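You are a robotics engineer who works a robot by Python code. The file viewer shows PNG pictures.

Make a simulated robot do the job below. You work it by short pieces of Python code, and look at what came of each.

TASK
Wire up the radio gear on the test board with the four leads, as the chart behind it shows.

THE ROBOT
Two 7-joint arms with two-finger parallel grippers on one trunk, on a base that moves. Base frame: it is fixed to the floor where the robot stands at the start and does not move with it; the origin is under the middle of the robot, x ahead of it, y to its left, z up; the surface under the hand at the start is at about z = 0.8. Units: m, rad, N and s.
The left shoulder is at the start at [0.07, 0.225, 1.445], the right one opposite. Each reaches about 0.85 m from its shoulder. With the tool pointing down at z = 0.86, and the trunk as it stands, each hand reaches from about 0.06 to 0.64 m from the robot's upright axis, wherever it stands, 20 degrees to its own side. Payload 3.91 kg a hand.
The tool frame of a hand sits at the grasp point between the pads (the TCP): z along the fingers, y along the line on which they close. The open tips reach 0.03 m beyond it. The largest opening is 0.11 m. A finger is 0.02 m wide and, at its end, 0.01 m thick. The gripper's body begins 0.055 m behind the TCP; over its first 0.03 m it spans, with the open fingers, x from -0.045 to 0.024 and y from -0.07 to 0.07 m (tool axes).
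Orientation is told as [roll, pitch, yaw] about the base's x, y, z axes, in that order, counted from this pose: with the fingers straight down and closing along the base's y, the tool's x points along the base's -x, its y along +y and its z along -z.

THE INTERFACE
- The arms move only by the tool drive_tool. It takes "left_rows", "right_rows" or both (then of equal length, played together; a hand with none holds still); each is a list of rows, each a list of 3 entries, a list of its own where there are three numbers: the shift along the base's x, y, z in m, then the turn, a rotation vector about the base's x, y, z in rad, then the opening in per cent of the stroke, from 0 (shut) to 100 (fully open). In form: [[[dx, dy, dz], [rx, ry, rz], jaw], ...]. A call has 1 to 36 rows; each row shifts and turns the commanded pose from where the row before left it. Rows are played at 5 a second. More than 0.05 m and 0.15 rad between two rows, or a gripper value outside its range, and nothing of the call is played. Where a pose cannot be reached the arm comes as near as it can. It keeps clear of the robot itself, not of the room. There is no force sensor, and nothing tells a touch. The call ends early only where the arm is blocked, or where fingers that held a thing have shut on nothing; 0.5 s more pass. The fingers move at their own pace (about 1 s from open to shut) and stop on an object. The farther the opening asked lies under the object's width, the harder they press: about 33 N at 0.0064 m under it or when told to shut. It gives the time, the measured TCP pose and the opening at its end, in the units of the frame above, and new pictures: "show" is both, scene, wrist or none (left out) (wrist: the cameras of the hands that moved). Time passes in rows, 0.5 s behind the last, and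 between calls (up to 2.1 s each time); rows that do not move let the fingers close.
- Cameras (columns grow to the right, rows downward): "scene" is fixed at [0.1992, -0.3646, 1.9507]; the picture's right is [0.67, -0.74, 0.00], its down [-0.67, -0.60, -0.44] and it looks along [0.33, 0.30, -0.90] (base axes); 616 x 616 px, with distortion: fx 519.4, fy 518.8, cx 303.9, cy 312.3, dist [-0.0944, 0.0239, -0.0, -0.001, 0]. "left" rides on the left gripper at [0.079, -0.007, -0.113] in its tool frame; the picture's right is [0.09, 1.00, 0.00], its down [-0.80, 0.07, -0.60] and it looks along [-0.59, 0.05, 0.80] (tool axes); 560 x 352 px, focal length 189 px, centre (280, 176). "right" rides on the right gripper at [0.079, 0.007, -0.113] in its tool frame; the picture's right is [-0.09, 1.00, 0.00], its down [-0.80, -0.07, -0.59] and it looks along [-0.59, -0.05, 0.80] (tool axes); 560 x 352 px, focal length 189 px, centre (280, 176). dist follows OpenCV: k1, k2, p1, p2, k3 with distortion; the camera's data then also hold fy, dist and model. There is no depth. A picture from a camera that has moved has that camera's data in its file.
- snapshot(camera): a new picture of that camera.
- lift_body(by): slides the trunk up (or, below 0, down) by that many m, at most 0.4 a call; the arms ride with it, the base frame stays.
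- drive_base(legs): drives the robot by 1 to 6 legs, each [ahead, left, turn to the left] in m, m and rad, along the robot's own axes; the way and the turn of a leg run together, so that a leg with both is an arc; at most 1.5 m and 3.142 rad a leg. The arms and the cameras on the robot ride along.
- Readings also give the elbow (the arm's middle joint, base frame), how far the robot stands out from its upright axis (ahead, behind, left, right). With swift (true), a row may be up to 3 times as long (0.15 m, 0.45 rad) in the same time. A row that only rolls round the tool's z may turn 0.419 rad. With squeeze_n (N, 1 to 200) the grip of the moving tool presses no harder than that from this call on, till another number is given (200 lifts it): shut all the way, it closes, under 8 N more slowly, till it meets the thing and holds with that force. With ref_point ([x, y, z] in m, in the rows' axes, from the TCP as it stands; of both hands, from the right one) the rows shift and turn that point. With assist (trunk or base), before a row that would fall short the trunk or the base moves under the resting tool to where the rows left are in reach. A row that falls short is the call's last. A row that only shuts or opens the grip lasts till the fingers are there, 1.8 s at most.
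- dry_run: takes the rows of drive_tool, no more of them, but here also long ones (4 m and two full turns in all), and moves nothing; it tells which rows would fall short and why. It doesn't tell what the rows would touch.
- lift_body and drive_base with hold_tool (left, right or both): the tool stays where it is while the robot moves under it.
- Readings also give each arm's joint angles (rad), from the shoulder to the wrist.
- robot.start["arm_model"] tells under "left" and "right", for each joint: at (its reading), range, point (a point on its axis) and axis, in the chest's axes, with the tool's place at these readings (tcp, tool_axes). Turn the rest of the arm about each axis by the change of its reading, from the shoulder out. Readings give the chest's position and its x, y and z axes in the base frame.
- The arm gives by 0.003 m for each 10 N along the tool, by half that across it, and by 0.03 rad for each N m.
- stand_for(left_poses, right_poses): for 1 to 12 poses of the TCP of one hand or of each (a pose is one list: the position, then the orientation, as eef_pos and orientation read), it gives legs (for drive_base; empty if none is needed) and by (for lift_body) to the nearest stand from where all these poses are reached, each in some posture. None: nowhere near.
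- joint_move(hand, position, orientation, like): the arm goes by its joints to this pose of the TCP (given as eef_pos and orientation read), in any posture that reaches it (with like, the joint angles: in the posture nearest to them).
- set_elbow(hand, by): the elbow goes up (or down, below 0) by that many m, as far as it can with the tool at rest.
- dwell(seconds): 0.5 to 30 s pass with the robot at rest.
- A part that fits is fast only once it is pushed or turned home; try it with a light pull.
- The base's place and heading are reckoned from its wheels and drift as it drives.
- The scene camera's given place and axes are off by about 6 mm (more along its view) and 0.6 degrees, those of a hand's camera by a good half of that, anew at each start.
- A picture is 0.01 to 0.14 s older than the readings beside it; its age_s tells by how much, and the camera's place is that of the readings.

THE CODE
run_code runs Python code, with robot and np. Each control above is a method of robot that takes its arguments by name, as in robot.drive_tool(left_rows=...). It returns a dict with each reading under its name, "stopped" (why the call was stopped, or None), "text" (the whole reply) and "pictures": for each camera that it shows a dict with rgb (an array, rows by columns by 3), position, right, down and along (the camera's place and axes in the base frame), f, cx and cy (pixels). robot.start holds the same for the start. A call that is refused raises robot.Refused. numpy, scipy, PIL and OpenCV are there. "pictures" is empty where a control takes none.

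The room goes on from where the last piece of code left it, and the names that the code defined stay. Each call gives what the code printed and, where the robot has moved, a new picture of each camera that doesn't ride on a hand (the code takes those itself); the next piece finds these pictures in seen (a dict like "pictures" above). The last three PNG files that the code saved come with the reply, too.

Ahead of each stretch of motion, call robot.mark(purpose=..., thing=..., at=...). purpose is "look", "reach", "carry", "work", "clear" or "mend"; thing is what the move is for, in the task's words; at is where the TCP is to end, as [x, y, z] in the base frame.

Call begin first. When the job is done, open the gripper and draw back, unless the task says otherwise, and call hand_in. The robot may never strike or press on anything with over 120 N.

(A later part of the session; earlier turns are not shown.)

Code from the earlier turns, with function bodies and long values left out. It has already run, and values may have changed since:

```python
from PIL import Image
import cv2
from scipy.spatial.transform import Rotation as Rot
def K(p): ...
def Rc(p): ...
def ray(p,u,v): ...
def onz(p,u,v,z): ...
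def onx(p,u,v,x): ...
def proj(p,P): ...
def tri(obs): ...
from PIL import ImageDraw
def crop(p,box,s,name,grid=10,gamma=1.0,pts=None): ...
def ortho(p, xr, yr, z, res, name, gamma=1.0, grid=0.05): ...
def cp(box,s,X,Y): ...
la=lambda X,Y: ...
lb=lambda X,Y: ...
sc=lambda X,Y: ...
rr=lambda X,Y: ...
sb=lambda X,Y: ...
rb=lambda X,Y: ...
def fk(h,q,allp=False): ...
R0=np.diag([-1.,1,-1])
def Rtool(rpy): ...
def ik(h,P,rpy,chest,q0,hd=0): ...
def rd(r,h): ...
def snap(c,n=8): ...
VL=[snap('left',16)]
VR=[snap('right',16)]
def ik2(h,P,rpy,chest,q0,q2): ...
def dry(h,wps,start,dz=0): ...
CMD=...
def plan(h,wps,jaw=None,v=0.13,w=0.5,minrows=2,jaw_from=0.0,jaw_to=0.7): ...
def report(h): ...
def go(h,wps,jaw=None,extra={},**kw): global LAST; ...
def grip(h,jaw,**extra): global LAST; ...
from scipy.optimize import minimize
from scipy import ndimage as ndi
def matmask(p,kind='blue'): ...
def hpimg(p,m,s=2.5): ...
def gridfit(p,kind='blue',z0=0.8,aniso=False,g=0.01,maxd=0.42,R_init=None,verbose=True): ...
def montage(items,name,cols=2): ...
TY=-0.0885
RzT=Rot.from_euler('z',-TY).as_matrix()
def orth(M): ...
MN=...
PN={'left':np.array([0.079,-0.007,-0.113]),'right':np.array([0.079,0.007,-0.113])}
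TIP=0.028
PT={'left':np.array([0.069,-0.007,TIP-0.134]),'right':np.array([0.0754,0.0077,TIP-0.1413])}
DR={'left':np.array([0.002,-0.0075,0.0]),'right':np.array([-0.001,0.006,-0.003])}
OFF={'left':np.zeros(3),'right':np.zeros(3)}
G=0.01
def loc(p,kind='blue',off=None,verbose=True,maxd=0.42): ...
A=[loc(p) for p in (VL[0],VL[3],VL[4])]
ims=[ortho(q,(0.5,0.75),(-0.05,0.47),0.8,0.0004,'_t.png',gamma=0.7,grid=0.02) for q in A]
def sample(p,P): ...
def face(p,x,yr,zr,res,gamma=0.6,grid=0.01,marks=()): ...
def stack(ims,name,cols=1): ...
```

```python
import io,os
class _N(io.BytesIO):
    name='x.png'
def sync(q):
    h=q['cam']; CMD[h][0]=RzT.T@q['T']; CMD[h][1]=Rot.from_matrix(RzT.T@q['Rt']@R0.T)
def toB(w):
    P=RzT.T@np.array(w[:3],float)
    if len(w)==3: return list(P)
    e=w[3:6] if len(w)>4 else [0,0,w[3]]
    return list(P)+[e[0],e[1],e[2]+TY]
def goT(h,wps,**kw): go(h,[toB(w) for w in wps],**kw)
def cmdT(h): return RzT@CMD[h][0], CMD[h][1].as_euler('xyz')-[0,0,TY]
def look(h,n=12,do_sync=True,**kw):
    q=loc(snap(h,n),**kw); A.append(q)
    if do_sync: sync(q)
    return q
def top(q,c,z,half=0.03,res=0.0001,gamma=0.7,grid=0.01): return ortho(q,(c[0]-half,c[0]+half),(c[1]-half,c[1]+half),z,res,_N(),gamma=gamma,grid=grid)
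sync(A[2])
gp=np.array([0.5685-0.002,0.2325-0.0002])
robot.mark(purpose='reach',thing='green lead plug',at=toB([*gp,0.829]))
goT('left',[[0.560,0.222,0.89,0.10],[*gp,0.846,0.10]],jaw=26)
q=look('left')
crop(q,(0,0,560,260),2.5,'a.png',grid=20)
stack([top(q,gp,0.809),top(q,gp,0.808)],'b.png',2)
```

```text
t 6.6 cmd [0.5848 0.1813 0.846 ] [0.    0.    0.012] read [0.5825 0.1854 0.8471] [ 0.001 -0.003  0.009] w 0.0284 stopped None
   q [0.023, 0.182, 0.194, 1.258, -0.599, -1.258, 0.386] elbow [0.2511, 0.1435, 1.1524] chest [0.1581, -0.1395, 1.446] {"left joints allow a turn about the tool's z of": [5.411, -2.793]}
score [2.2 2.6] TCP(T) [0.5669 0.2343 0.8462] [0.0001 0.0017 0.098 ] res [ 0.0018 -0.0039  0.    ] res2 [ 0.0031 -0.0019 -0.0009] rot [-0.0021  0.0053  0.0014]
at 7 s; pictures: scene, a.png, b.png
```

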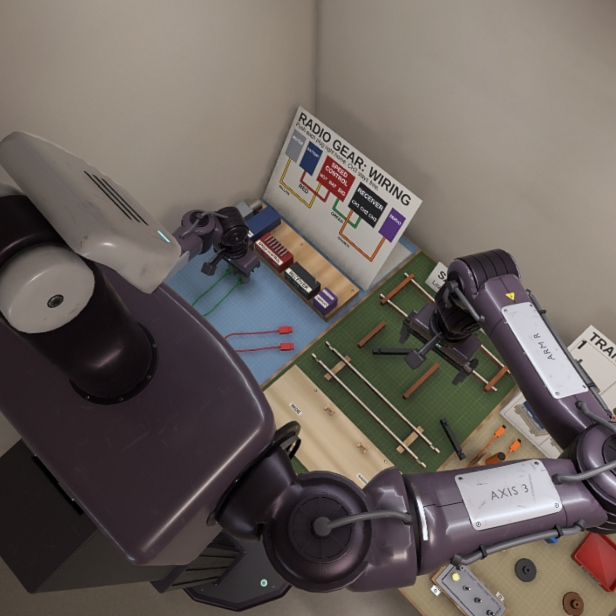

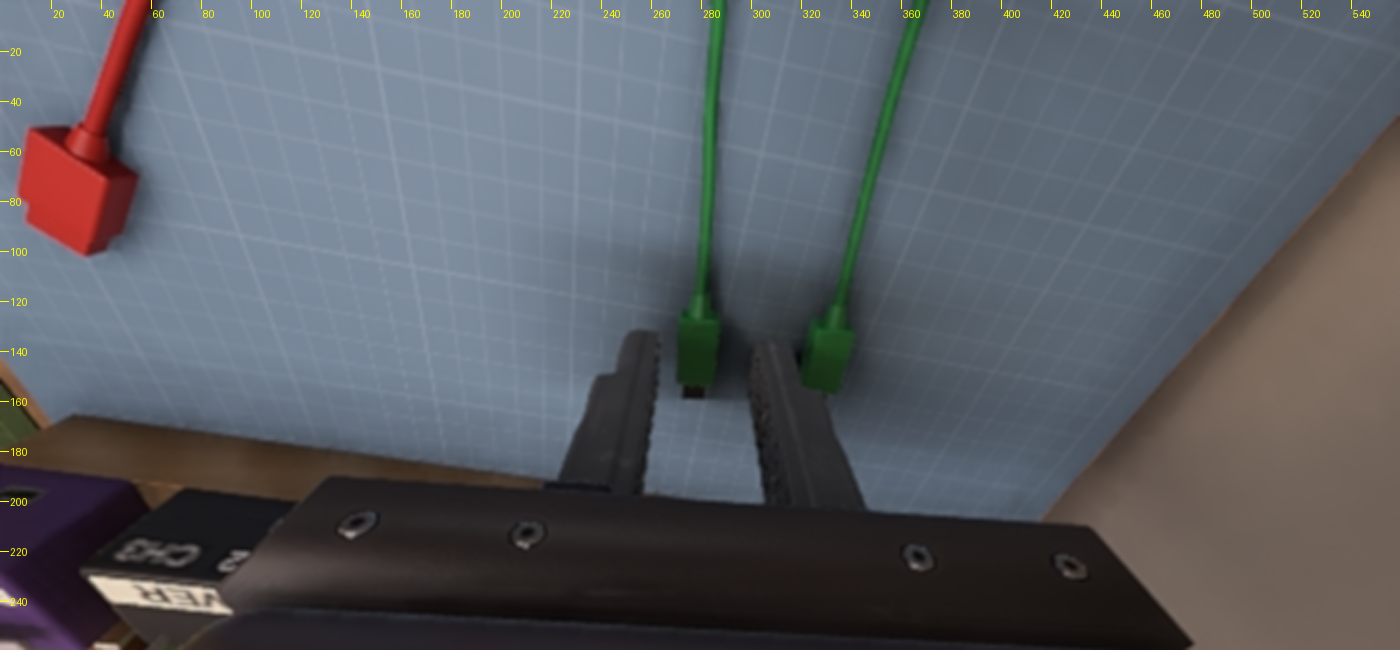

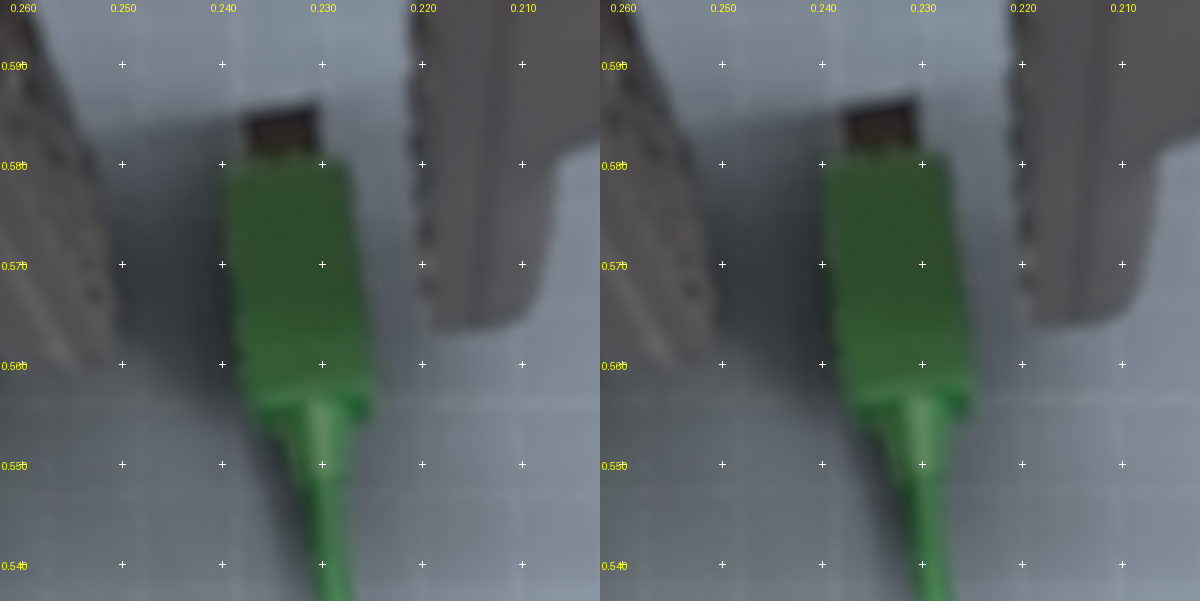

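```python
gp=np.array([0.5665,0.2323])
goT('left',[[*gp,0.8295,0.10]],v=0.05)
grip('left',0)
q=look('left')
stack([top(q,gp,0.809),crop(q,(250,110,310,170),10,_N(),gamma=0.6)],'b.png',2)
```

```text
t 7.5 cmd [0.5848 0.1813 0.8295] [0.    0.    0.012] read [0.5825 0.1825 0.83  ] [ 0.001 -0.003  0.009] w 0.0284 stopped None
   q [0.037, 0.197, 0.147, 1.196, -0.555, -1.203, 0.379] elbow [0.2516, 0.1469, 1.1511] chest [0.1579, -0.1395, 1.446] {"left joints allow a turn about the tool's z of": [5.411, -2.618]}
t 8.3 cmd [0.5848 0.1813 0.8295] [0.    0.    0.012] read [0.5807 0.182  0.831 ] [ 0.001 -0.003  0.009] w 0.0117 stopped None
   q [0.035, 0.197, 0.148, 1.197, -0.555, -1.204, 0.379] elbow [0.2516, 0.1469, 1.1511] chest [0.1579, -0.1395, 1.446] {"left joints allow a turn about the tool's z of": [5.411, -2.618]}
score [1.9 2.4] TCP(T) [0.5663 0.2306 0.8298] [0.0002 0.0005 0.0975] res [ 0.0032 -0.0027  0.0009] res2 [ 0.004  -0.002  -0.0012] rot [-0.0028  0.0031 -0.0007]
at 8 s; pictures: scene, b.png
```

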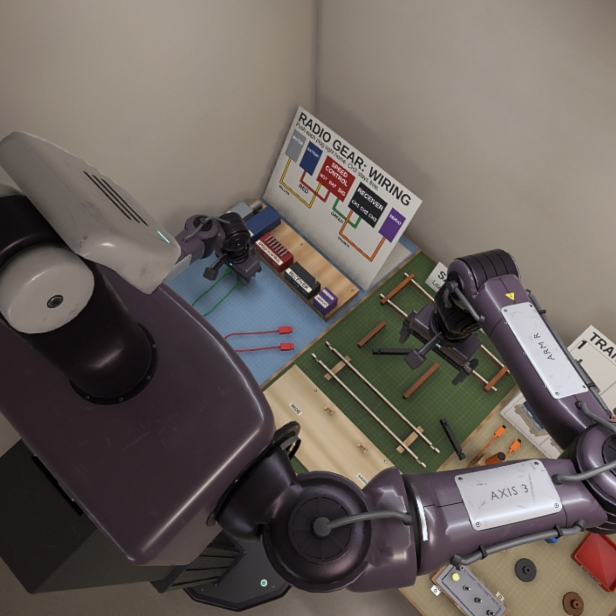

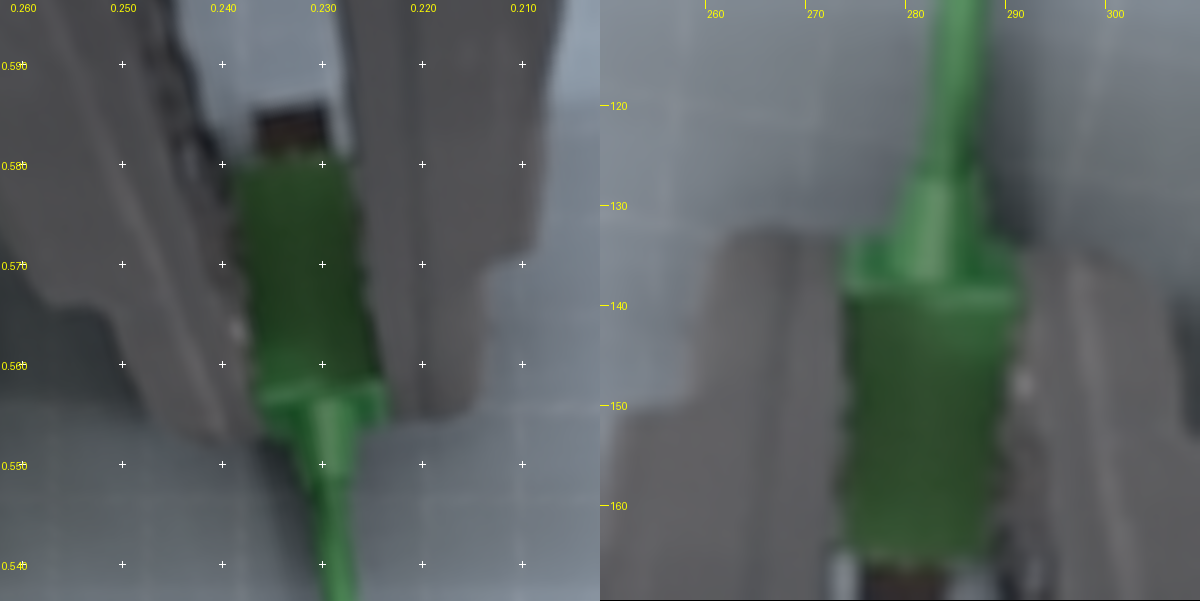

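```python
qg=A[-1]
def ortho2uv(q,c,z,X,Y,half=0.03,res=0.0001): return proj(q,[c[0]+half-Y*res,c[1]+half-X*res,z])[0]
uv=ortho2uv(qg,gp,0.809,290,105); Pn=onz(qg,*uv,0.8066); Pn[2]=0.8045
NOSE=qg['Rt'].T@(Pn-qg['T']); print(uv,Pn,NOSE)
XF=0.6432; ZS=0.8385
SOCK=dict(SIG=0.1843,CH1=0.135,CH2=0.1066,SERVO=0.0245)
def tcp_for(sock,gap,nose,e=(0,0,0),dy=0,dz=0): return list(np.array([XF-gap,SOCK[sock]+dy,ZS+dz])-Rtool(e)@nose)+list(e)
t=tcp_for('CH2',0.007,NOSE); print(t)
robot.mark(purpose='carry',thing='green lead plug to receiver CH2',at=toB(t[:3]))
goT('left',[[0.572,0.215,0.855,0.08],[0.598,0.125,0.866,0.0],t],v=0.1)
q=look('left')
crop(q,(0,0,560,260),2.5,'a.png',grid=20)
stack([crop(qg,(255,125,305,200),10,_N(),gamma=0.6),crop(q,(255,125,305,200),10,_N(),gamma=0.5)],'b.png',2)
face(q,XF,(0.0,0.21),(0.79,0.87),0.00014,gamma=0.5).save('c.png')
```

```text
[279.46423177 170.89857639] [0.58768061 0.23360825 0.8045    ] [-0.02157108  0.00086457  0.02525409]
[np.float64(0.6146289182404053), np.float64(0.10573543026402878), np.float64(0.8637540885742304), 0, 0, 0]
t 10.5 cmd [0.6216 0.051  0.8638] [ 0.     0.    -0.088] read [0.6208 0.0544 0.8647] [-0.001 -0.006 -0.088] w 0.0117 stopped None
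   q [0.12, 0.094, -0.105, 1.255, -0.466, -1.33, 0.463] elbow [0.2789, 0.1117, 1.1536] chest [0.1581, -0.1412, 1.4445] {"left joints allow a turn about the tool's z of": [5.585, -2.269]}
score [2.3 2.9] TCP(T) [0.6161 0.1068 0.8631] [-0.0028  0.0004  0.0036] res [ 0.0014 -0.0037 -0.0005] res2 [ 0.0026 -0.0023 -0.0016] rot [-0.001   0.0058  0.0014]
at 10 s; pictures: scene, a.png, b.png, c.png
```

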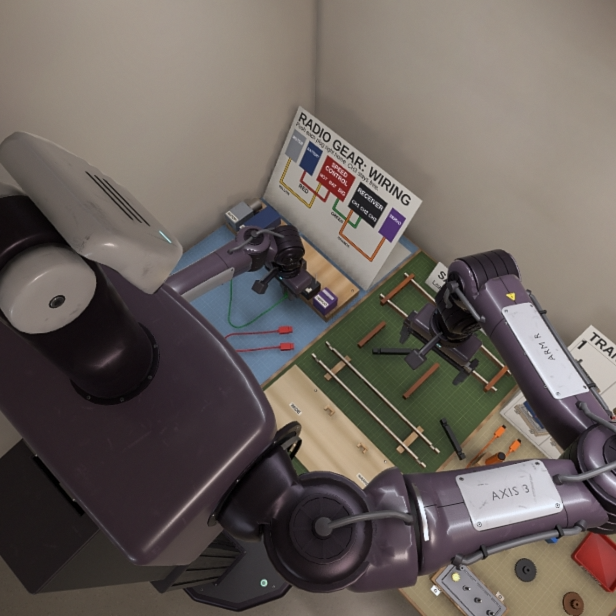

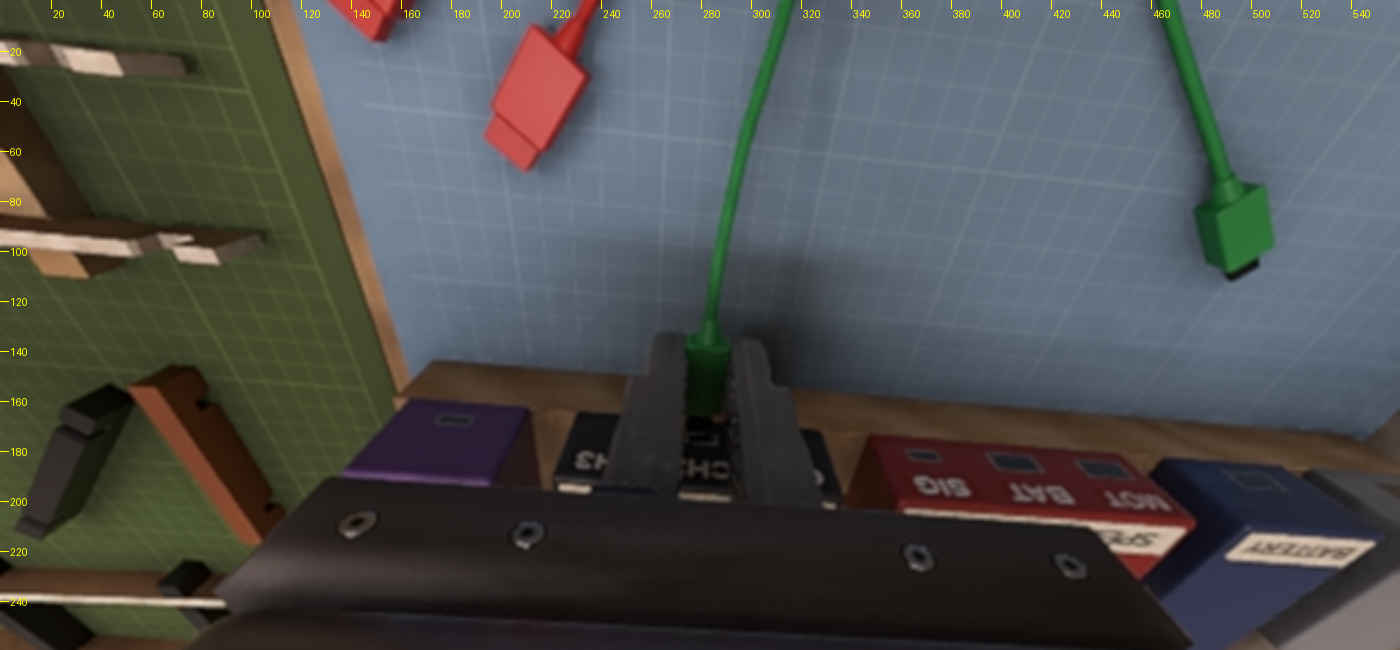

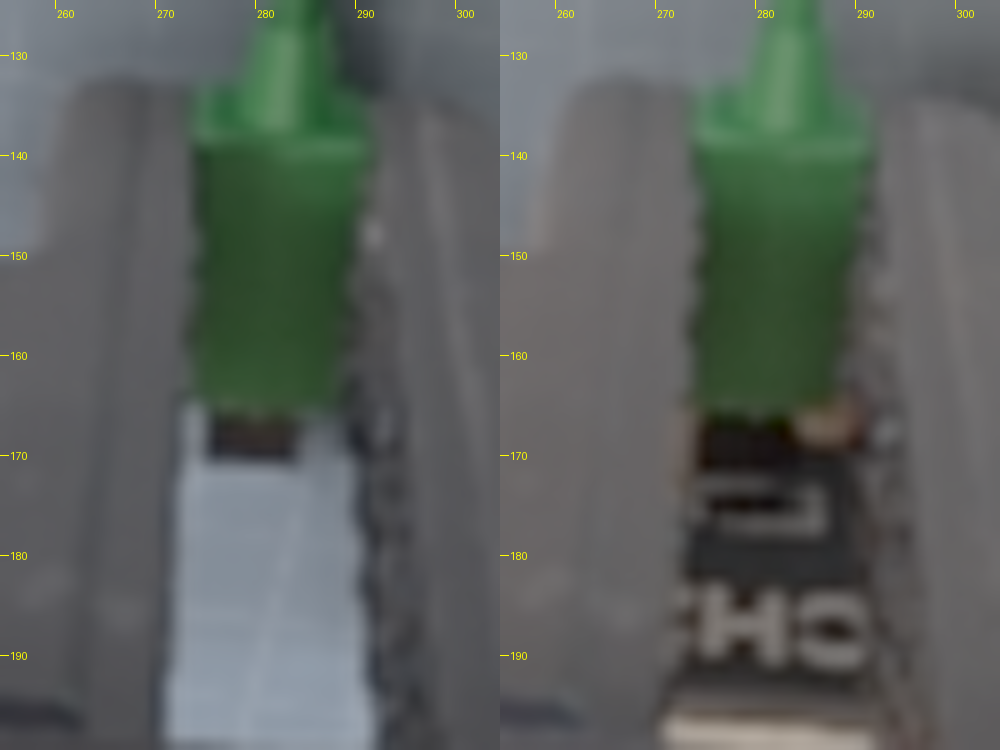

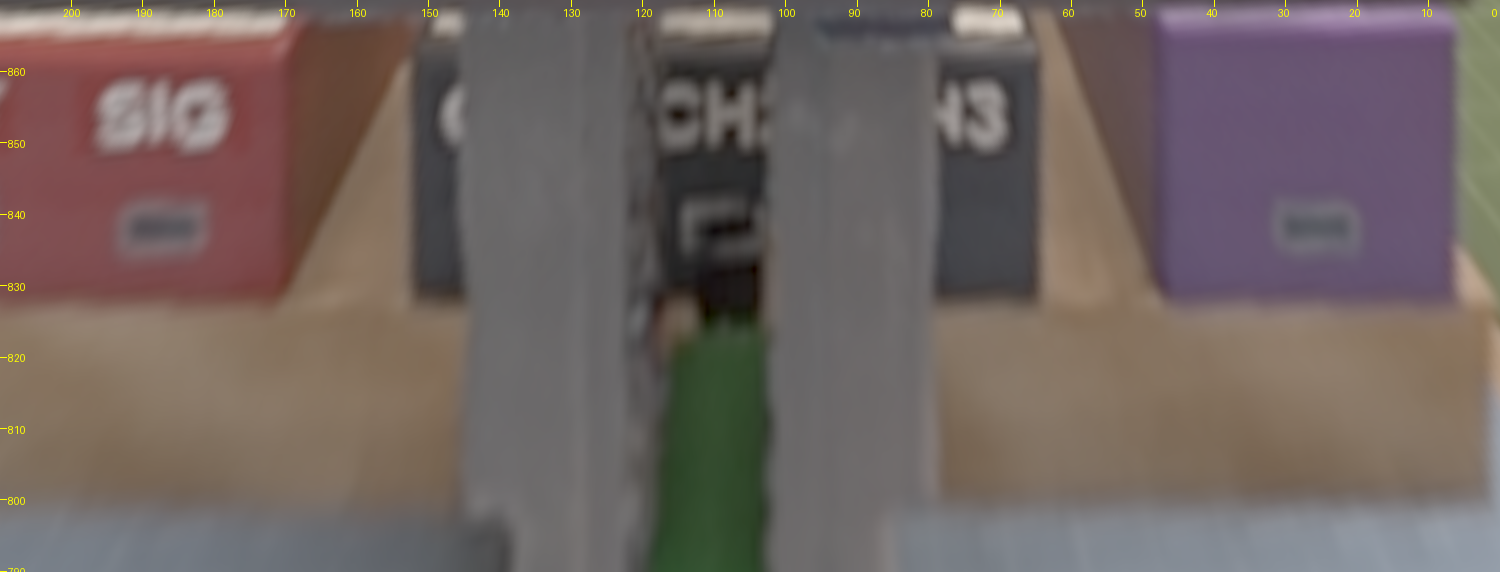

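```python
def hportho(q,xr=(0.38,0.65),yr=(-0.02,0.41),res=0.0005):
    m=matmask(q); hp=hpimg(q,m); p=dict(q); p['rgbf']=np.stack([hp,m*1.,m*0.],-1)
    X,Y=np.meshgrid(np.arange(xr[1],xr[0],-res),np.arange(yr[1],yr[0],-res),indexing='ij')
    o=sample(p,np.stack([X,Y,np.full(X.shape,0.8)],-1)); return o[...,0],o[...,1],X,Y
ims=[]
for q in A:
    h,m,X,Y=hportho(q)
    ims.append(Image.fromarray(np.clip(128+h*2500,0,255).astype(np.uint8)).convert('RGB'))
    print('y',[ (round(float(np.angle(np.sum((h*np.exp(2j*np.pi*Y/G))[(Y>a)&(Y<=a+0.03)]))/2/np.pi*10),1)) for a in np.arange(0,0.39,0.03)])
    print('   x',[ (round(float(np.angle(np.sum((h*np.exp(2j*np.pi*X/G))[(X>a)&(X<=a+0.03)]))/2/np.pi*10),1)) for a in np.arange(0.39,0.62,0.03)])
stack([ims[i] for i in (0,2,3,5)],'a.png',2)
```

```text
y [0.0, -0.0, -0.2, -0.1, -0.1, -0.1, -0.2, 0.4, -0.1, -0.0, 0.2, 0.1, 0.3, -1.2]
   x [-0.3, 0.1, -0.1, 0.1, -0.1, 0.4, -0.1, 1.0]
y [0.2, 0.0, 0.0, -0.0, -0.1, 0.1, -0.2, -0.1, 0.1, -0.1, 0.2, 0.1, 0.2, -0.6]
   x [0.0, 0.0, 0.0, 0.3, -0.0, 0.2, -0.3, 0.1]
y [0.1, -0.0, -0.2, -0.2, -0.0, 0.1, -0.1, 0.2, -0.3, 0.0, 0.2, 0.1, 0.2, -0.6]
   x [2.7, 0.5, -0.1, 0.2, -0.2, 0.2, -0.3, 0.3]
y [0.5, 0.1, 0.3, -0.0, -0.1, -0.0, -0.5, 0.1, -0.1, 0.3, -0.1, -0.1, 0.1, -0.9]
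   x [0.0, 0.0, 1.4, 0.4, -0.2, -0.1, -0.3, -0.1]
y [0.4, 0.0, 0.3, -0.1, -0.1, 0.1, -0.3, -0.5, 0.0, 0.2, -0.1, -0.1, 0.1, -1.0]
   x [0.0, 0.0, 3.1, 0.4, -0.3, -0.0, -0.4, 0.0]
y [0.6, 0.0, -0.0, -0.4, 0.1, 0.2, -0.0, 0.1, -0.1, 0.0, -0.0, -0.2, -0.2, -0.4]
   x [0.0, 0.0, 0.0, 0.0, 0.7, -0.0, -0.4, -0.2]
at 10 s; pictures: a.png
```

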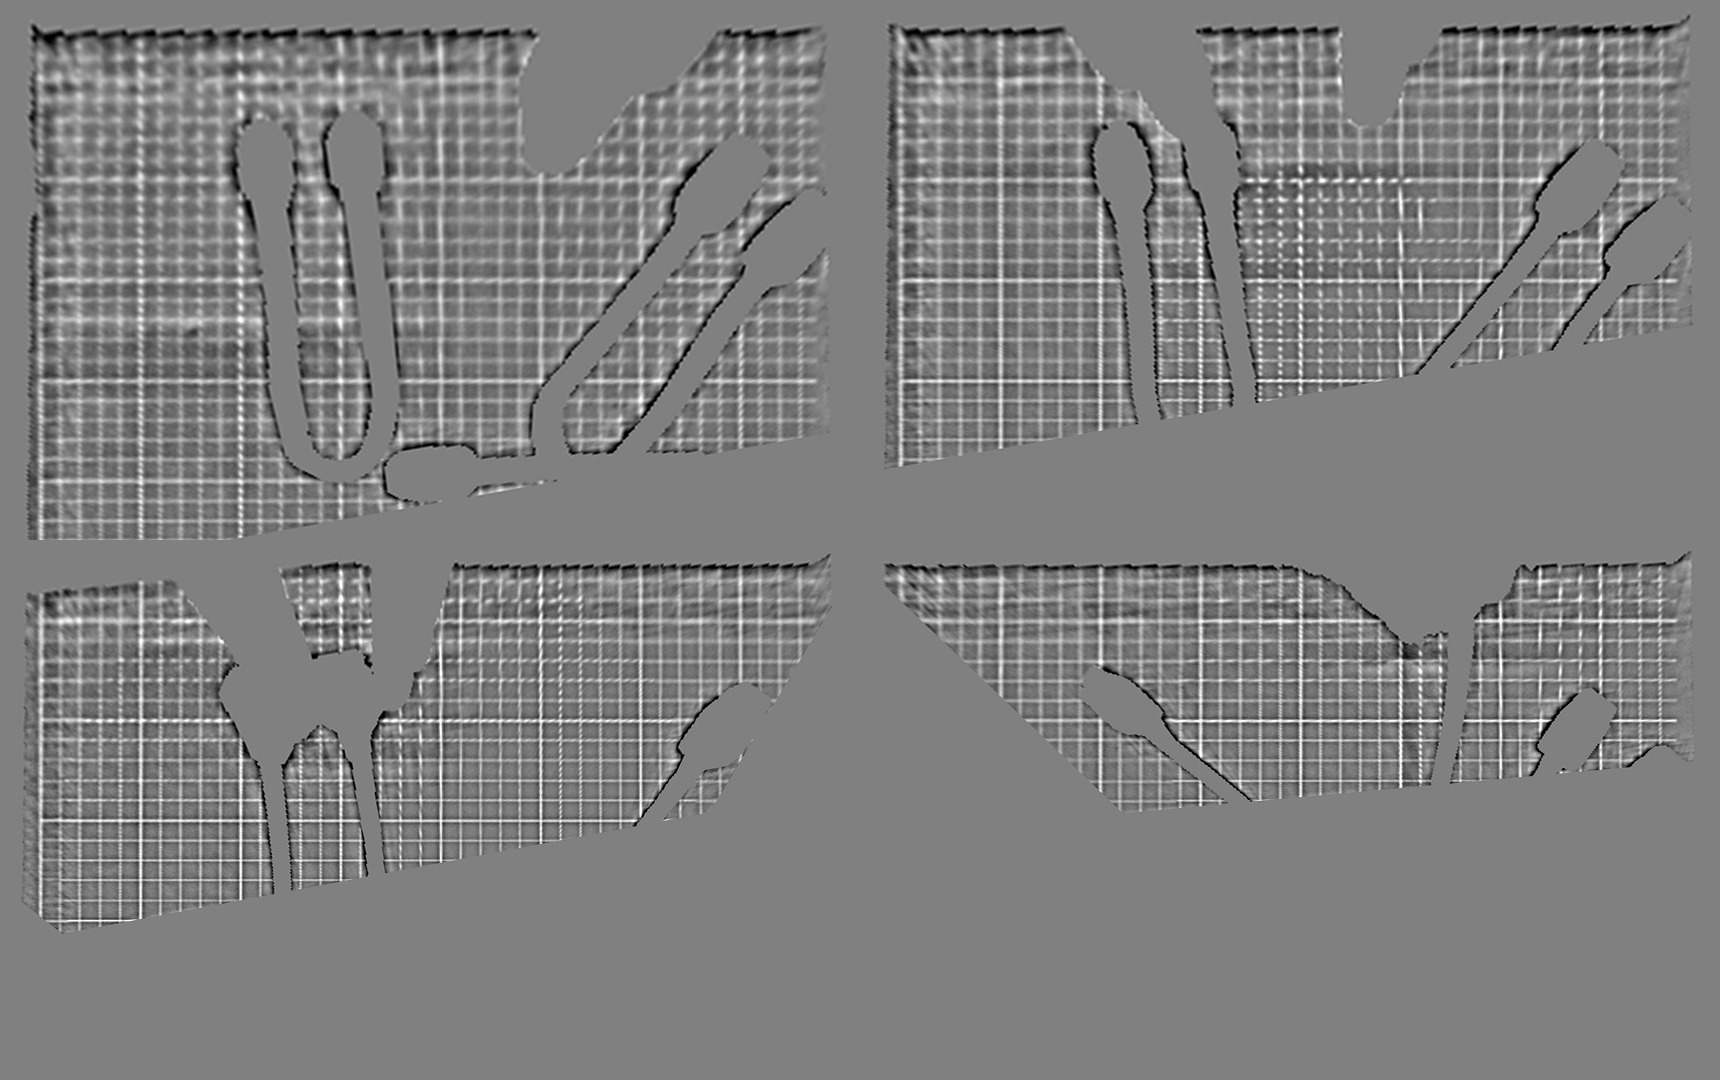

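```python
REG={'blue':(0.36,0.632,0.003,0.385)}
def refine(q,kind='blue',verbose=True,maxd=0.45):
    m=ndi.binary_erosion(matmask(q,kind),iterations=2); v,u=np.nonzero(m)
    d=np.stack([(u-q['cx'])/q['f'],(v-q['cy'])/q['f'],np.ones(len(u))],1)
    Rn=orth(Rc(q)); o=q['position'].copy()
    def XY(x,d):
        D=d@(Rot.from_rotvec(x[:3]*0.003).as_matrix()@Rn).T; c=o+x[3:6]*0.0005; t=(c[2]-0.8)/-D[:,2]
        return c[:2]+D[:,:2]*t[:,None],t
    P,t=XY(np.zeros(6),d); r=REG[kind]
    k=(P[:,0]>r[0])&(P[:,0]<r[1])&(P[:,1]>r[2])&(P[:,1]<r[3])&(t>0)&(t<maxd)
    u,v,d,P=u[k],v[k],d[k],P[k]; m=np.zeros_like(m); m[v,u]=True
    h=hpimg(q,m,2.0)[v,u]
    gu=XY(np.zeros(6),d+[1/q['f'],0,0])[0]-P; gv=XY(np.zeros(6),d+[0,1/q['f'],0])[0]-P; gr=np.hypot(gu,gv)
    sig=np.sqrt((0.75*gr)**2+0.0003**2)
    Wn=[np.exp(-0.5*(2*np.pi*n*sig/G)**2) for n in range(1,7)]
    def f(x):
        P,_=XY(x,d); mod=sum(W*np.cos(2*np.pi*(n+1)*P/G) for n,W in enumerate(Wn)).sum(1)
        return -np.mean(mod*h)*1000
    s=minimize(f,np.zeros(6),method='BFGS'); x=s.x
    Rm=Rot.from_rotvec(x[:3]*0.003).as_matrix()@Rn
    q=dict(q); q['position']=o+x[3:]*0.0005; q['right'],q['down'],q['along']=Rm.T
    hnd=q['cam']; E=Rot.from_rotvec(DR[hnd]).as_matrix(); p=q['raw']
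    q['Rt']=Rm@(E@MN[hnd]).T; q['T']=q['position']-q['Rt']@E@PT[hnd]; q['e']=Rot.from_matrix(q['Rt']@R0.T).as_euler('xyz')
    Rr_=orth(Rc(p))@MN[hnd].T; tcp=p['position']-Rr_@PN[hnd]
    q['res']=q['T']-RzT@(tcp+p['tcp'])/2; q['rot']=q['e']-(Rot.from_matrix(RzT@Rr_@R0.T).as_euler('xyz')+p['rpy']-[0,0,TY])/2
    if verbose: print('fit %.1f>%.1f'%(-f(np.zeros(6)),-s.fun),'TCP(T)',q['T'].round(4),q['e'].round(4),'res',q['res'].round(4),'rot',q['rot'].round(4))
    return q
A=[refine(q) for q in A]
def patch(q,x,y,z,hy,hz,res=0.0003):
    Z,Y=np.meshgrid(np.arange(z+hz,z-hz,-res)[:int(2*hz/res)-1],np.arange(y+hy,y-hy,-res)[:int(2*hy/res)-1],indexing='ij')
    return sample(q,np.stack([np.full(Z.shape,x),Y,Z],-1))
def symcenter(q,x,y,z,hy,hz):
    gy,gz=np.meshgrid(np.linspace(-hy,hy,61),np.linspace(-hz,hz,41))
    def f(c):
        a=sample(q,np.stack([np.full(gy.shape,x),y+c[0]*1e-3+gy,z+c[1]*1e-3+gz],-1)); a=ndi.gaussian_filter(a,(1,1,0))
        b=a[::-1,::-1]; return ((a-b)**2).sum()/((a-a.mean((0,1)))**2).sum()
    best=min(([a,b] for a in np.arange(-4,4.1,.5) for b in np.arange(-3,3.1,.5)),key=f)
    s=minimize(f,best,method='Nelder-Mead',options=dict(initial_simplex=np.array(best)+np.array([[0,0],[.3,0],[0,.3]]),xatol=.01))
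    return np.array([x,y+s.x[0]*1e-3,z+s.x[1]*1e-3]),s.fun
for n,y,hy,hz,vs in [('SERVO',0.025,0.009,0.0065,(0,2,5)),('SIG',0.185,0.009,0.0065,(0,2,5)),('BAT',0.2165,0.012,0.007,(0,2,5)),('MOT',0.249,0.012,0.007,(0,5)),('BATTERY',0.307,0.012,0.0075,(0,5)),('MOTOR',0.363,0.012,0.0075,(0,2))]:
    obs=[]
    for i in vs:
        c,e=symcenter(A[i],0.6423,y,0.8395,hy,hz); print('  ',n,i,c.round(4),round(e,2)); obs.append((A[i],*proj(A[i],c)[0]))
    print(n,tri(obs))
stack([ortho(A[1],(0.625,0.675),(0.0,0.2),z,0.00014,_N(),gamma=0.6,grid=0.01) for z in (0.84,0.863)]+[face(A[5],0.6415,(0.16,0.36),(0.79,0.87),0.00014)],'a.png')
```

```text
fit 7.2>7.3 TCP(T) [0.4903 0.2534 0.9985] [-0.001   0.0054  0.0887] res [ 0.0056 -0.0042 -0.0003] rot [-0.0012  0.0036 -0.0004]
fit 7.9>7.9 TCP(T) [0.6546 0.1264 0.9983] [0.0026 0.0074 0.0894] res [ 0.0031 -0.0017 -0.0002] rot [-0.0026  0.0023  0.0006]
fit 9.0>9.0 TCP(T) [0.5491 0.1886 0.9361] [0.0013 0.0076 0.0892] res [ 0.0019 -0.0025 -0.0001] rot [-0.0021  0.0017  0.0003]
fit 12.1>12.2 TCP(T) [0.5668 0.2344 0.8463] [-0.0008 -0.0004  0.0984] res [ 0.0024 -0.0028 -0.0004] rot [-0.0021  0.003   0.0013]
fit 12.6>12.7 TCP(T) [0.5663 0.2308 0.8298] [-0.0008 -0.0002  0.0981] res [ 0.0036 -0.0021 -0.0002] rot [-0.0026  0.0028  0.0002]
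fit 11.6>11.8 TCP(T) [0.6159 0.1067 0.8634] [-0.0033 -0.0037  0.0028] res [ 0.0017 -0.003  -0.0008] rot [-0.0019  0.002   0.0014]
   SERVO 0 [0.6423 0.0268 0.8362] 1.84
   SERVO 2 [0.6423 0.0253 0.8399] 0.82
   SERVO 5 [0.6423 0.0262 0.8396] 0.05
SERVO (array([0.64820668, 0.02088811, 0.83106185]), [array([-0.8,  0.6]), array([ 1.5, -0.5]), array([-0.6, -0.5])])
   SIG 0 [0.6423 0.1838 0.8403] 0.88
   SIG 2 [0.6423 0.1843 0.8401] 0.35
   SIG 5 [0.6423 0.1866 0.8396] 0.09
SIG (array([0.63991038, 0.18430763, 0.84301644]), [array([-0. , -0.1]), array([ 0.1, -0. ]), array([-0. ,  0.2])])
   BAT 0 [0.6423 0.216  0.8397] 0.46
   BAT 2 [0.6423 0.2169 0.8398] 0.26
   BAT 5 [0.6423 0.2194 0.8396] 0.06
BAT (array([0.63975136, 0.21628164, 0.84292169]), [array([-0.,  0.]), array([ 0., -0.]), array([-0., -0.])])
   MOT 0 [0.6423 0.2481 0.8396] 0.57
   MOT 5 [0.6423 0.2523 0.8397] 0.11
MOT (array([0.63947407, 0.24800998, 0.84323389]), [array([-0. ,  0.1]), array([-0. , -0.1])])
   BATTERY 0 [0.6423 0.305  0.8396] 1.38
   BATTERY 5 [0.6423 0.3099 0.8397] 0.36
BATTERY (array([0.63958214, 0.30419298, 0.843118  ]), [array([-0. ,  0.1]), array([-0. , -0.2])])
   MOTOR 0 [0.6423 0.3626 0.8394] 0.09
   MOTOR 2 [0.6423 0.3643 0.8396] 0.07
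MOTOR (array([0.63927852, 0.36089707, 0.84319939]), [array([-0. ,  0.1]), array([ 0. , -0.1])])
at 10 s; pictures: a.png
```

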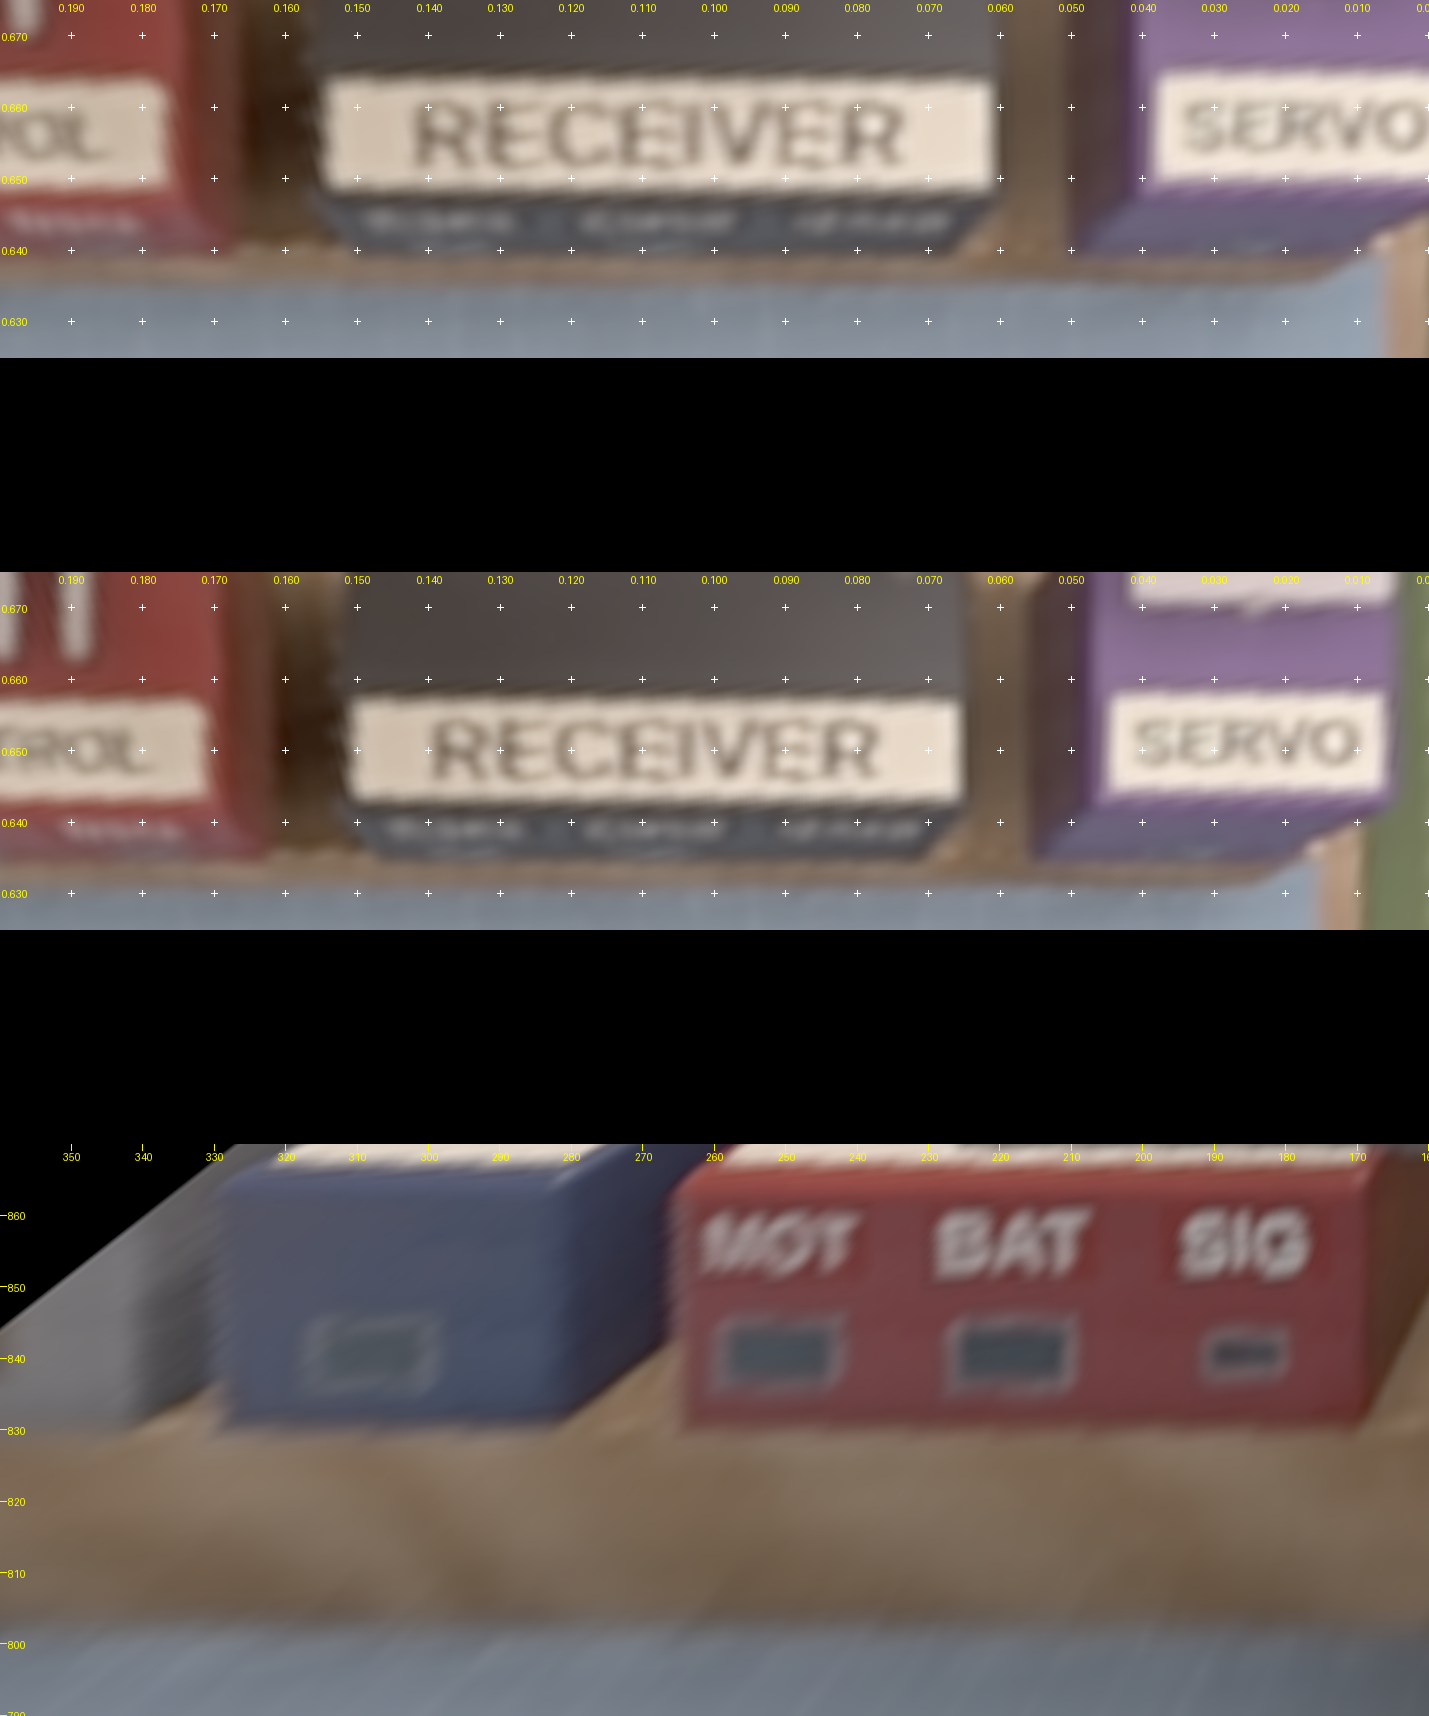

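```python
XF=0.640; ZS=0.8427
SOCK=dict(MOTOR=0.3612,BATTERY=0.3045,MOT=0.2484,BAT=0.2164,SIG=0.1844,CH1=0.136,CH2=0.108,SERVO=0.0277)
def look(h,n=12,do_sync=True,kind='blue',**kw):
    q=refine(loc(snap(h,n),kind=kind,verbose=False,**kw),kind); A.append(q)
    if do_sync: sync(q)
    return q
qg=A[4]; Pn=onz(qg,279.55,170.9,0.8066); Pn[2]=0.8045; NOSE=qg['Rt'].T@(Pn-qg['T']); print(NOSE)
def nose_err(q,sock,nose): 
    e=q['T']+q['Rt']@nose-[XF,SOCK[sock],ZS]; print('nose - mouth (mm)',(e*1000).round(1)); return e
sync(A[-1]); nose_err(A[-1],'CH2',NOSE)
t=tcp_for('CH2',0.0015,NOSE)
goT('left',[t],v=0.02)
q=look('left'); nose_err(q,'CH2',NOSE)
stack([crop(A[-2],(255,125,305,200),10,_N(),gamma=0.5),crop(q,(255,125,305,200),10,_N(),gamma=0.5)],'b.png',2)
```

```text
[-0.02157541  0.00093885  0.02526916]
nose - mouth (mm) [-2.4 -0.3 -4.5]
t 11.3 cmd [0.624  0.0521 0.868 ] [ 0.     0.    -0.089] read [0.6209 0.0538 0.8691] [ 0.001  0.    -0.086] w 0.0117 stopped None
   q [0.122, 0.091, -0.103, 1.264, -0.466, -1.351, 0.464] elbow [0.2768, 0.11, 1.1524] chest [0.1577, -0.141, 1.4445] {"left joints allow a turn about the tool's z of": [5.585, -2.269]}
fit 11.5>11.6 TCP(T) [0.6166 0.1062 0.8679] [0.0018 0.0019 0.0026] res [ 0.0022 -0.0028 -0.0009] rot [ 0.0006  0.0015 -0.    ]
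nose - mouth (mm) [-1.9 -0.7 -0.1]
at 11 s; pictures: scene, b.png
```

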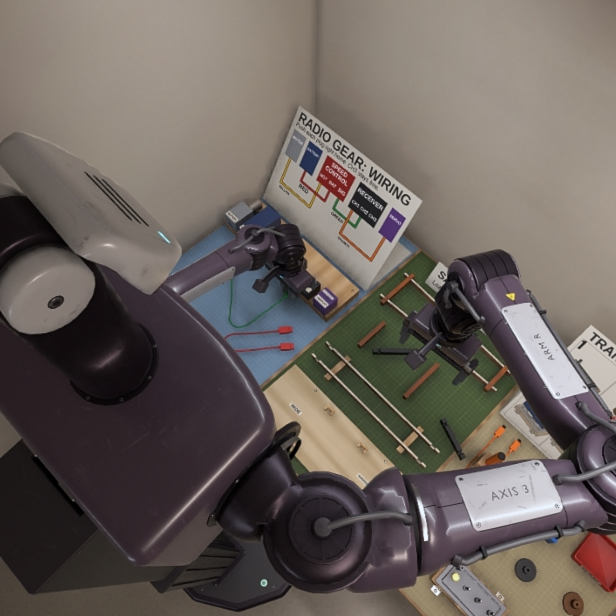

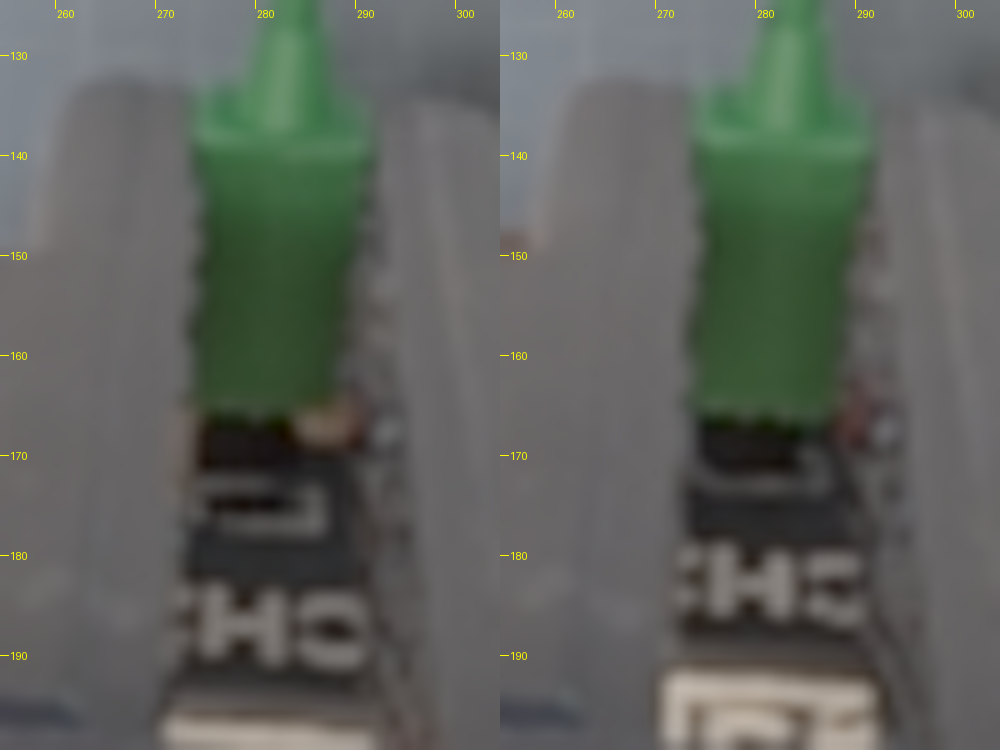

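```python
t=tcp_for('CH2',-0.004,NOSE)
robot.mark(purpose='work',thing='green lead plug into receiver CH2',at=toB(tcp_for('CH2',-0.0075,NOSE)[:3]))
goT('left',[tcp_for('CH2',0.0003,NOSE),t],v=0.012)
q=look('left',do_sync=False); nose_err(q,'CH2',NOSE)
def pair(n=2,box=(255,125,305,200)): stack([crop(a,box,10,_N(),gamma=0.5) for a in A[-n:]],'b.png',n)
pair()
```

```text
t 12.3 cmd [0.6295 0.0516 0.868 ] [ 0.     0.    -0.089] read [0.624  0.0555 0.8678] [ 0.005 -0.003 -0.088] w 0.0117 stopped None
   q [0.138, 0.093, -0.106, 1.244, -0.464, -1.342, 0.459] elbow [0.2817, 0.109, 1.1497] chest [0.1566, -0.1405, 1.4441] {"left joints allow a turn about the tool's z of": [5.585, -2.269]}
fit 11.6>11.8 TCP(T) [0.6198 0.1077 0.8672] [ 0.0024 -0.0016  0.001 ] res [ 0.0029 -0.0025 -0.    ] rot [-0.0022  0.0019  0.0005]
nose - mouth (mm) [ 1.4  0.7 -0.7]
at 12 s; pictures: scene, b.png
```

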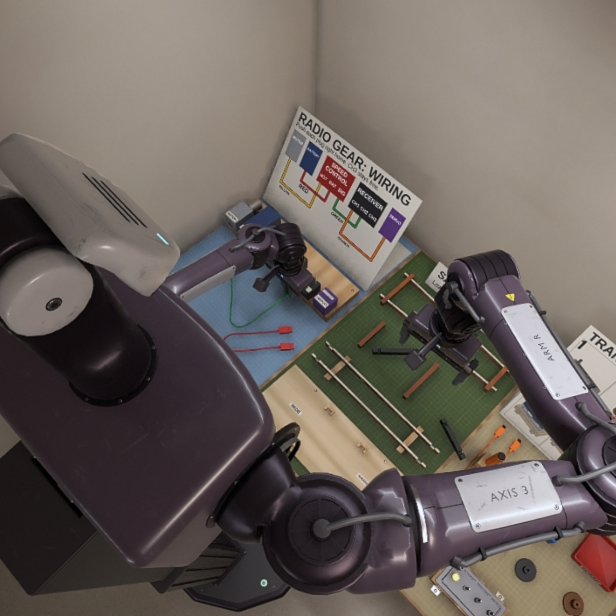

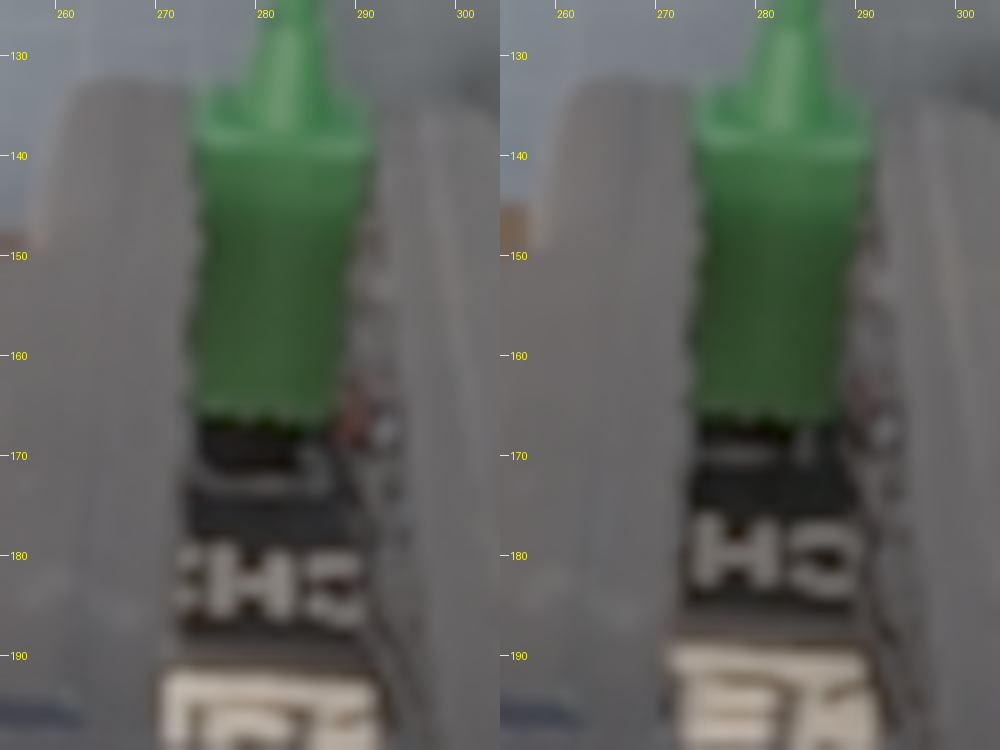

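```python
def nudge(h,d,v=0.012,**kw): goT(h,[cmdT(h)[0]+np.array(d)*1e-3],v=v,**kw)
nudge('left',[-2.0,-0.7,0.5])
q=look('left',do_sync=False); nose_err(q,'CH2',NOSE); pair(3)
```

```text
t 12.9 cmd [0.6274 0.0511 0.8685] [ 0.     0.    -0.089] read [0.624  0.0554 0.8678] [ 0.006 -0.003 -0.086] w 0.0117 stopped None
   q [0.131, 0.093, -0.108, 1.253, -0.461, -1.344, 0.463] elbow [0.2828, 0.1136, 1.1505] chest [0.1599, -0.1398, 1.4457] {"left joints allow a turn about the tool's z of": [5.585, -2.269]}
fit 11.6>11.7 TCP(T) [0.6199 0.1076 0.8672] [ 0.0036 -0.0028  0.0041] res [ 0.0031 -0.0027 -0.0003] rot [-0.0023  0.0005  0.001 ]
nose - mouth (mm) [ 1.5  0.7 -0.7]
at 13 s; pictures: scene, b.png
```

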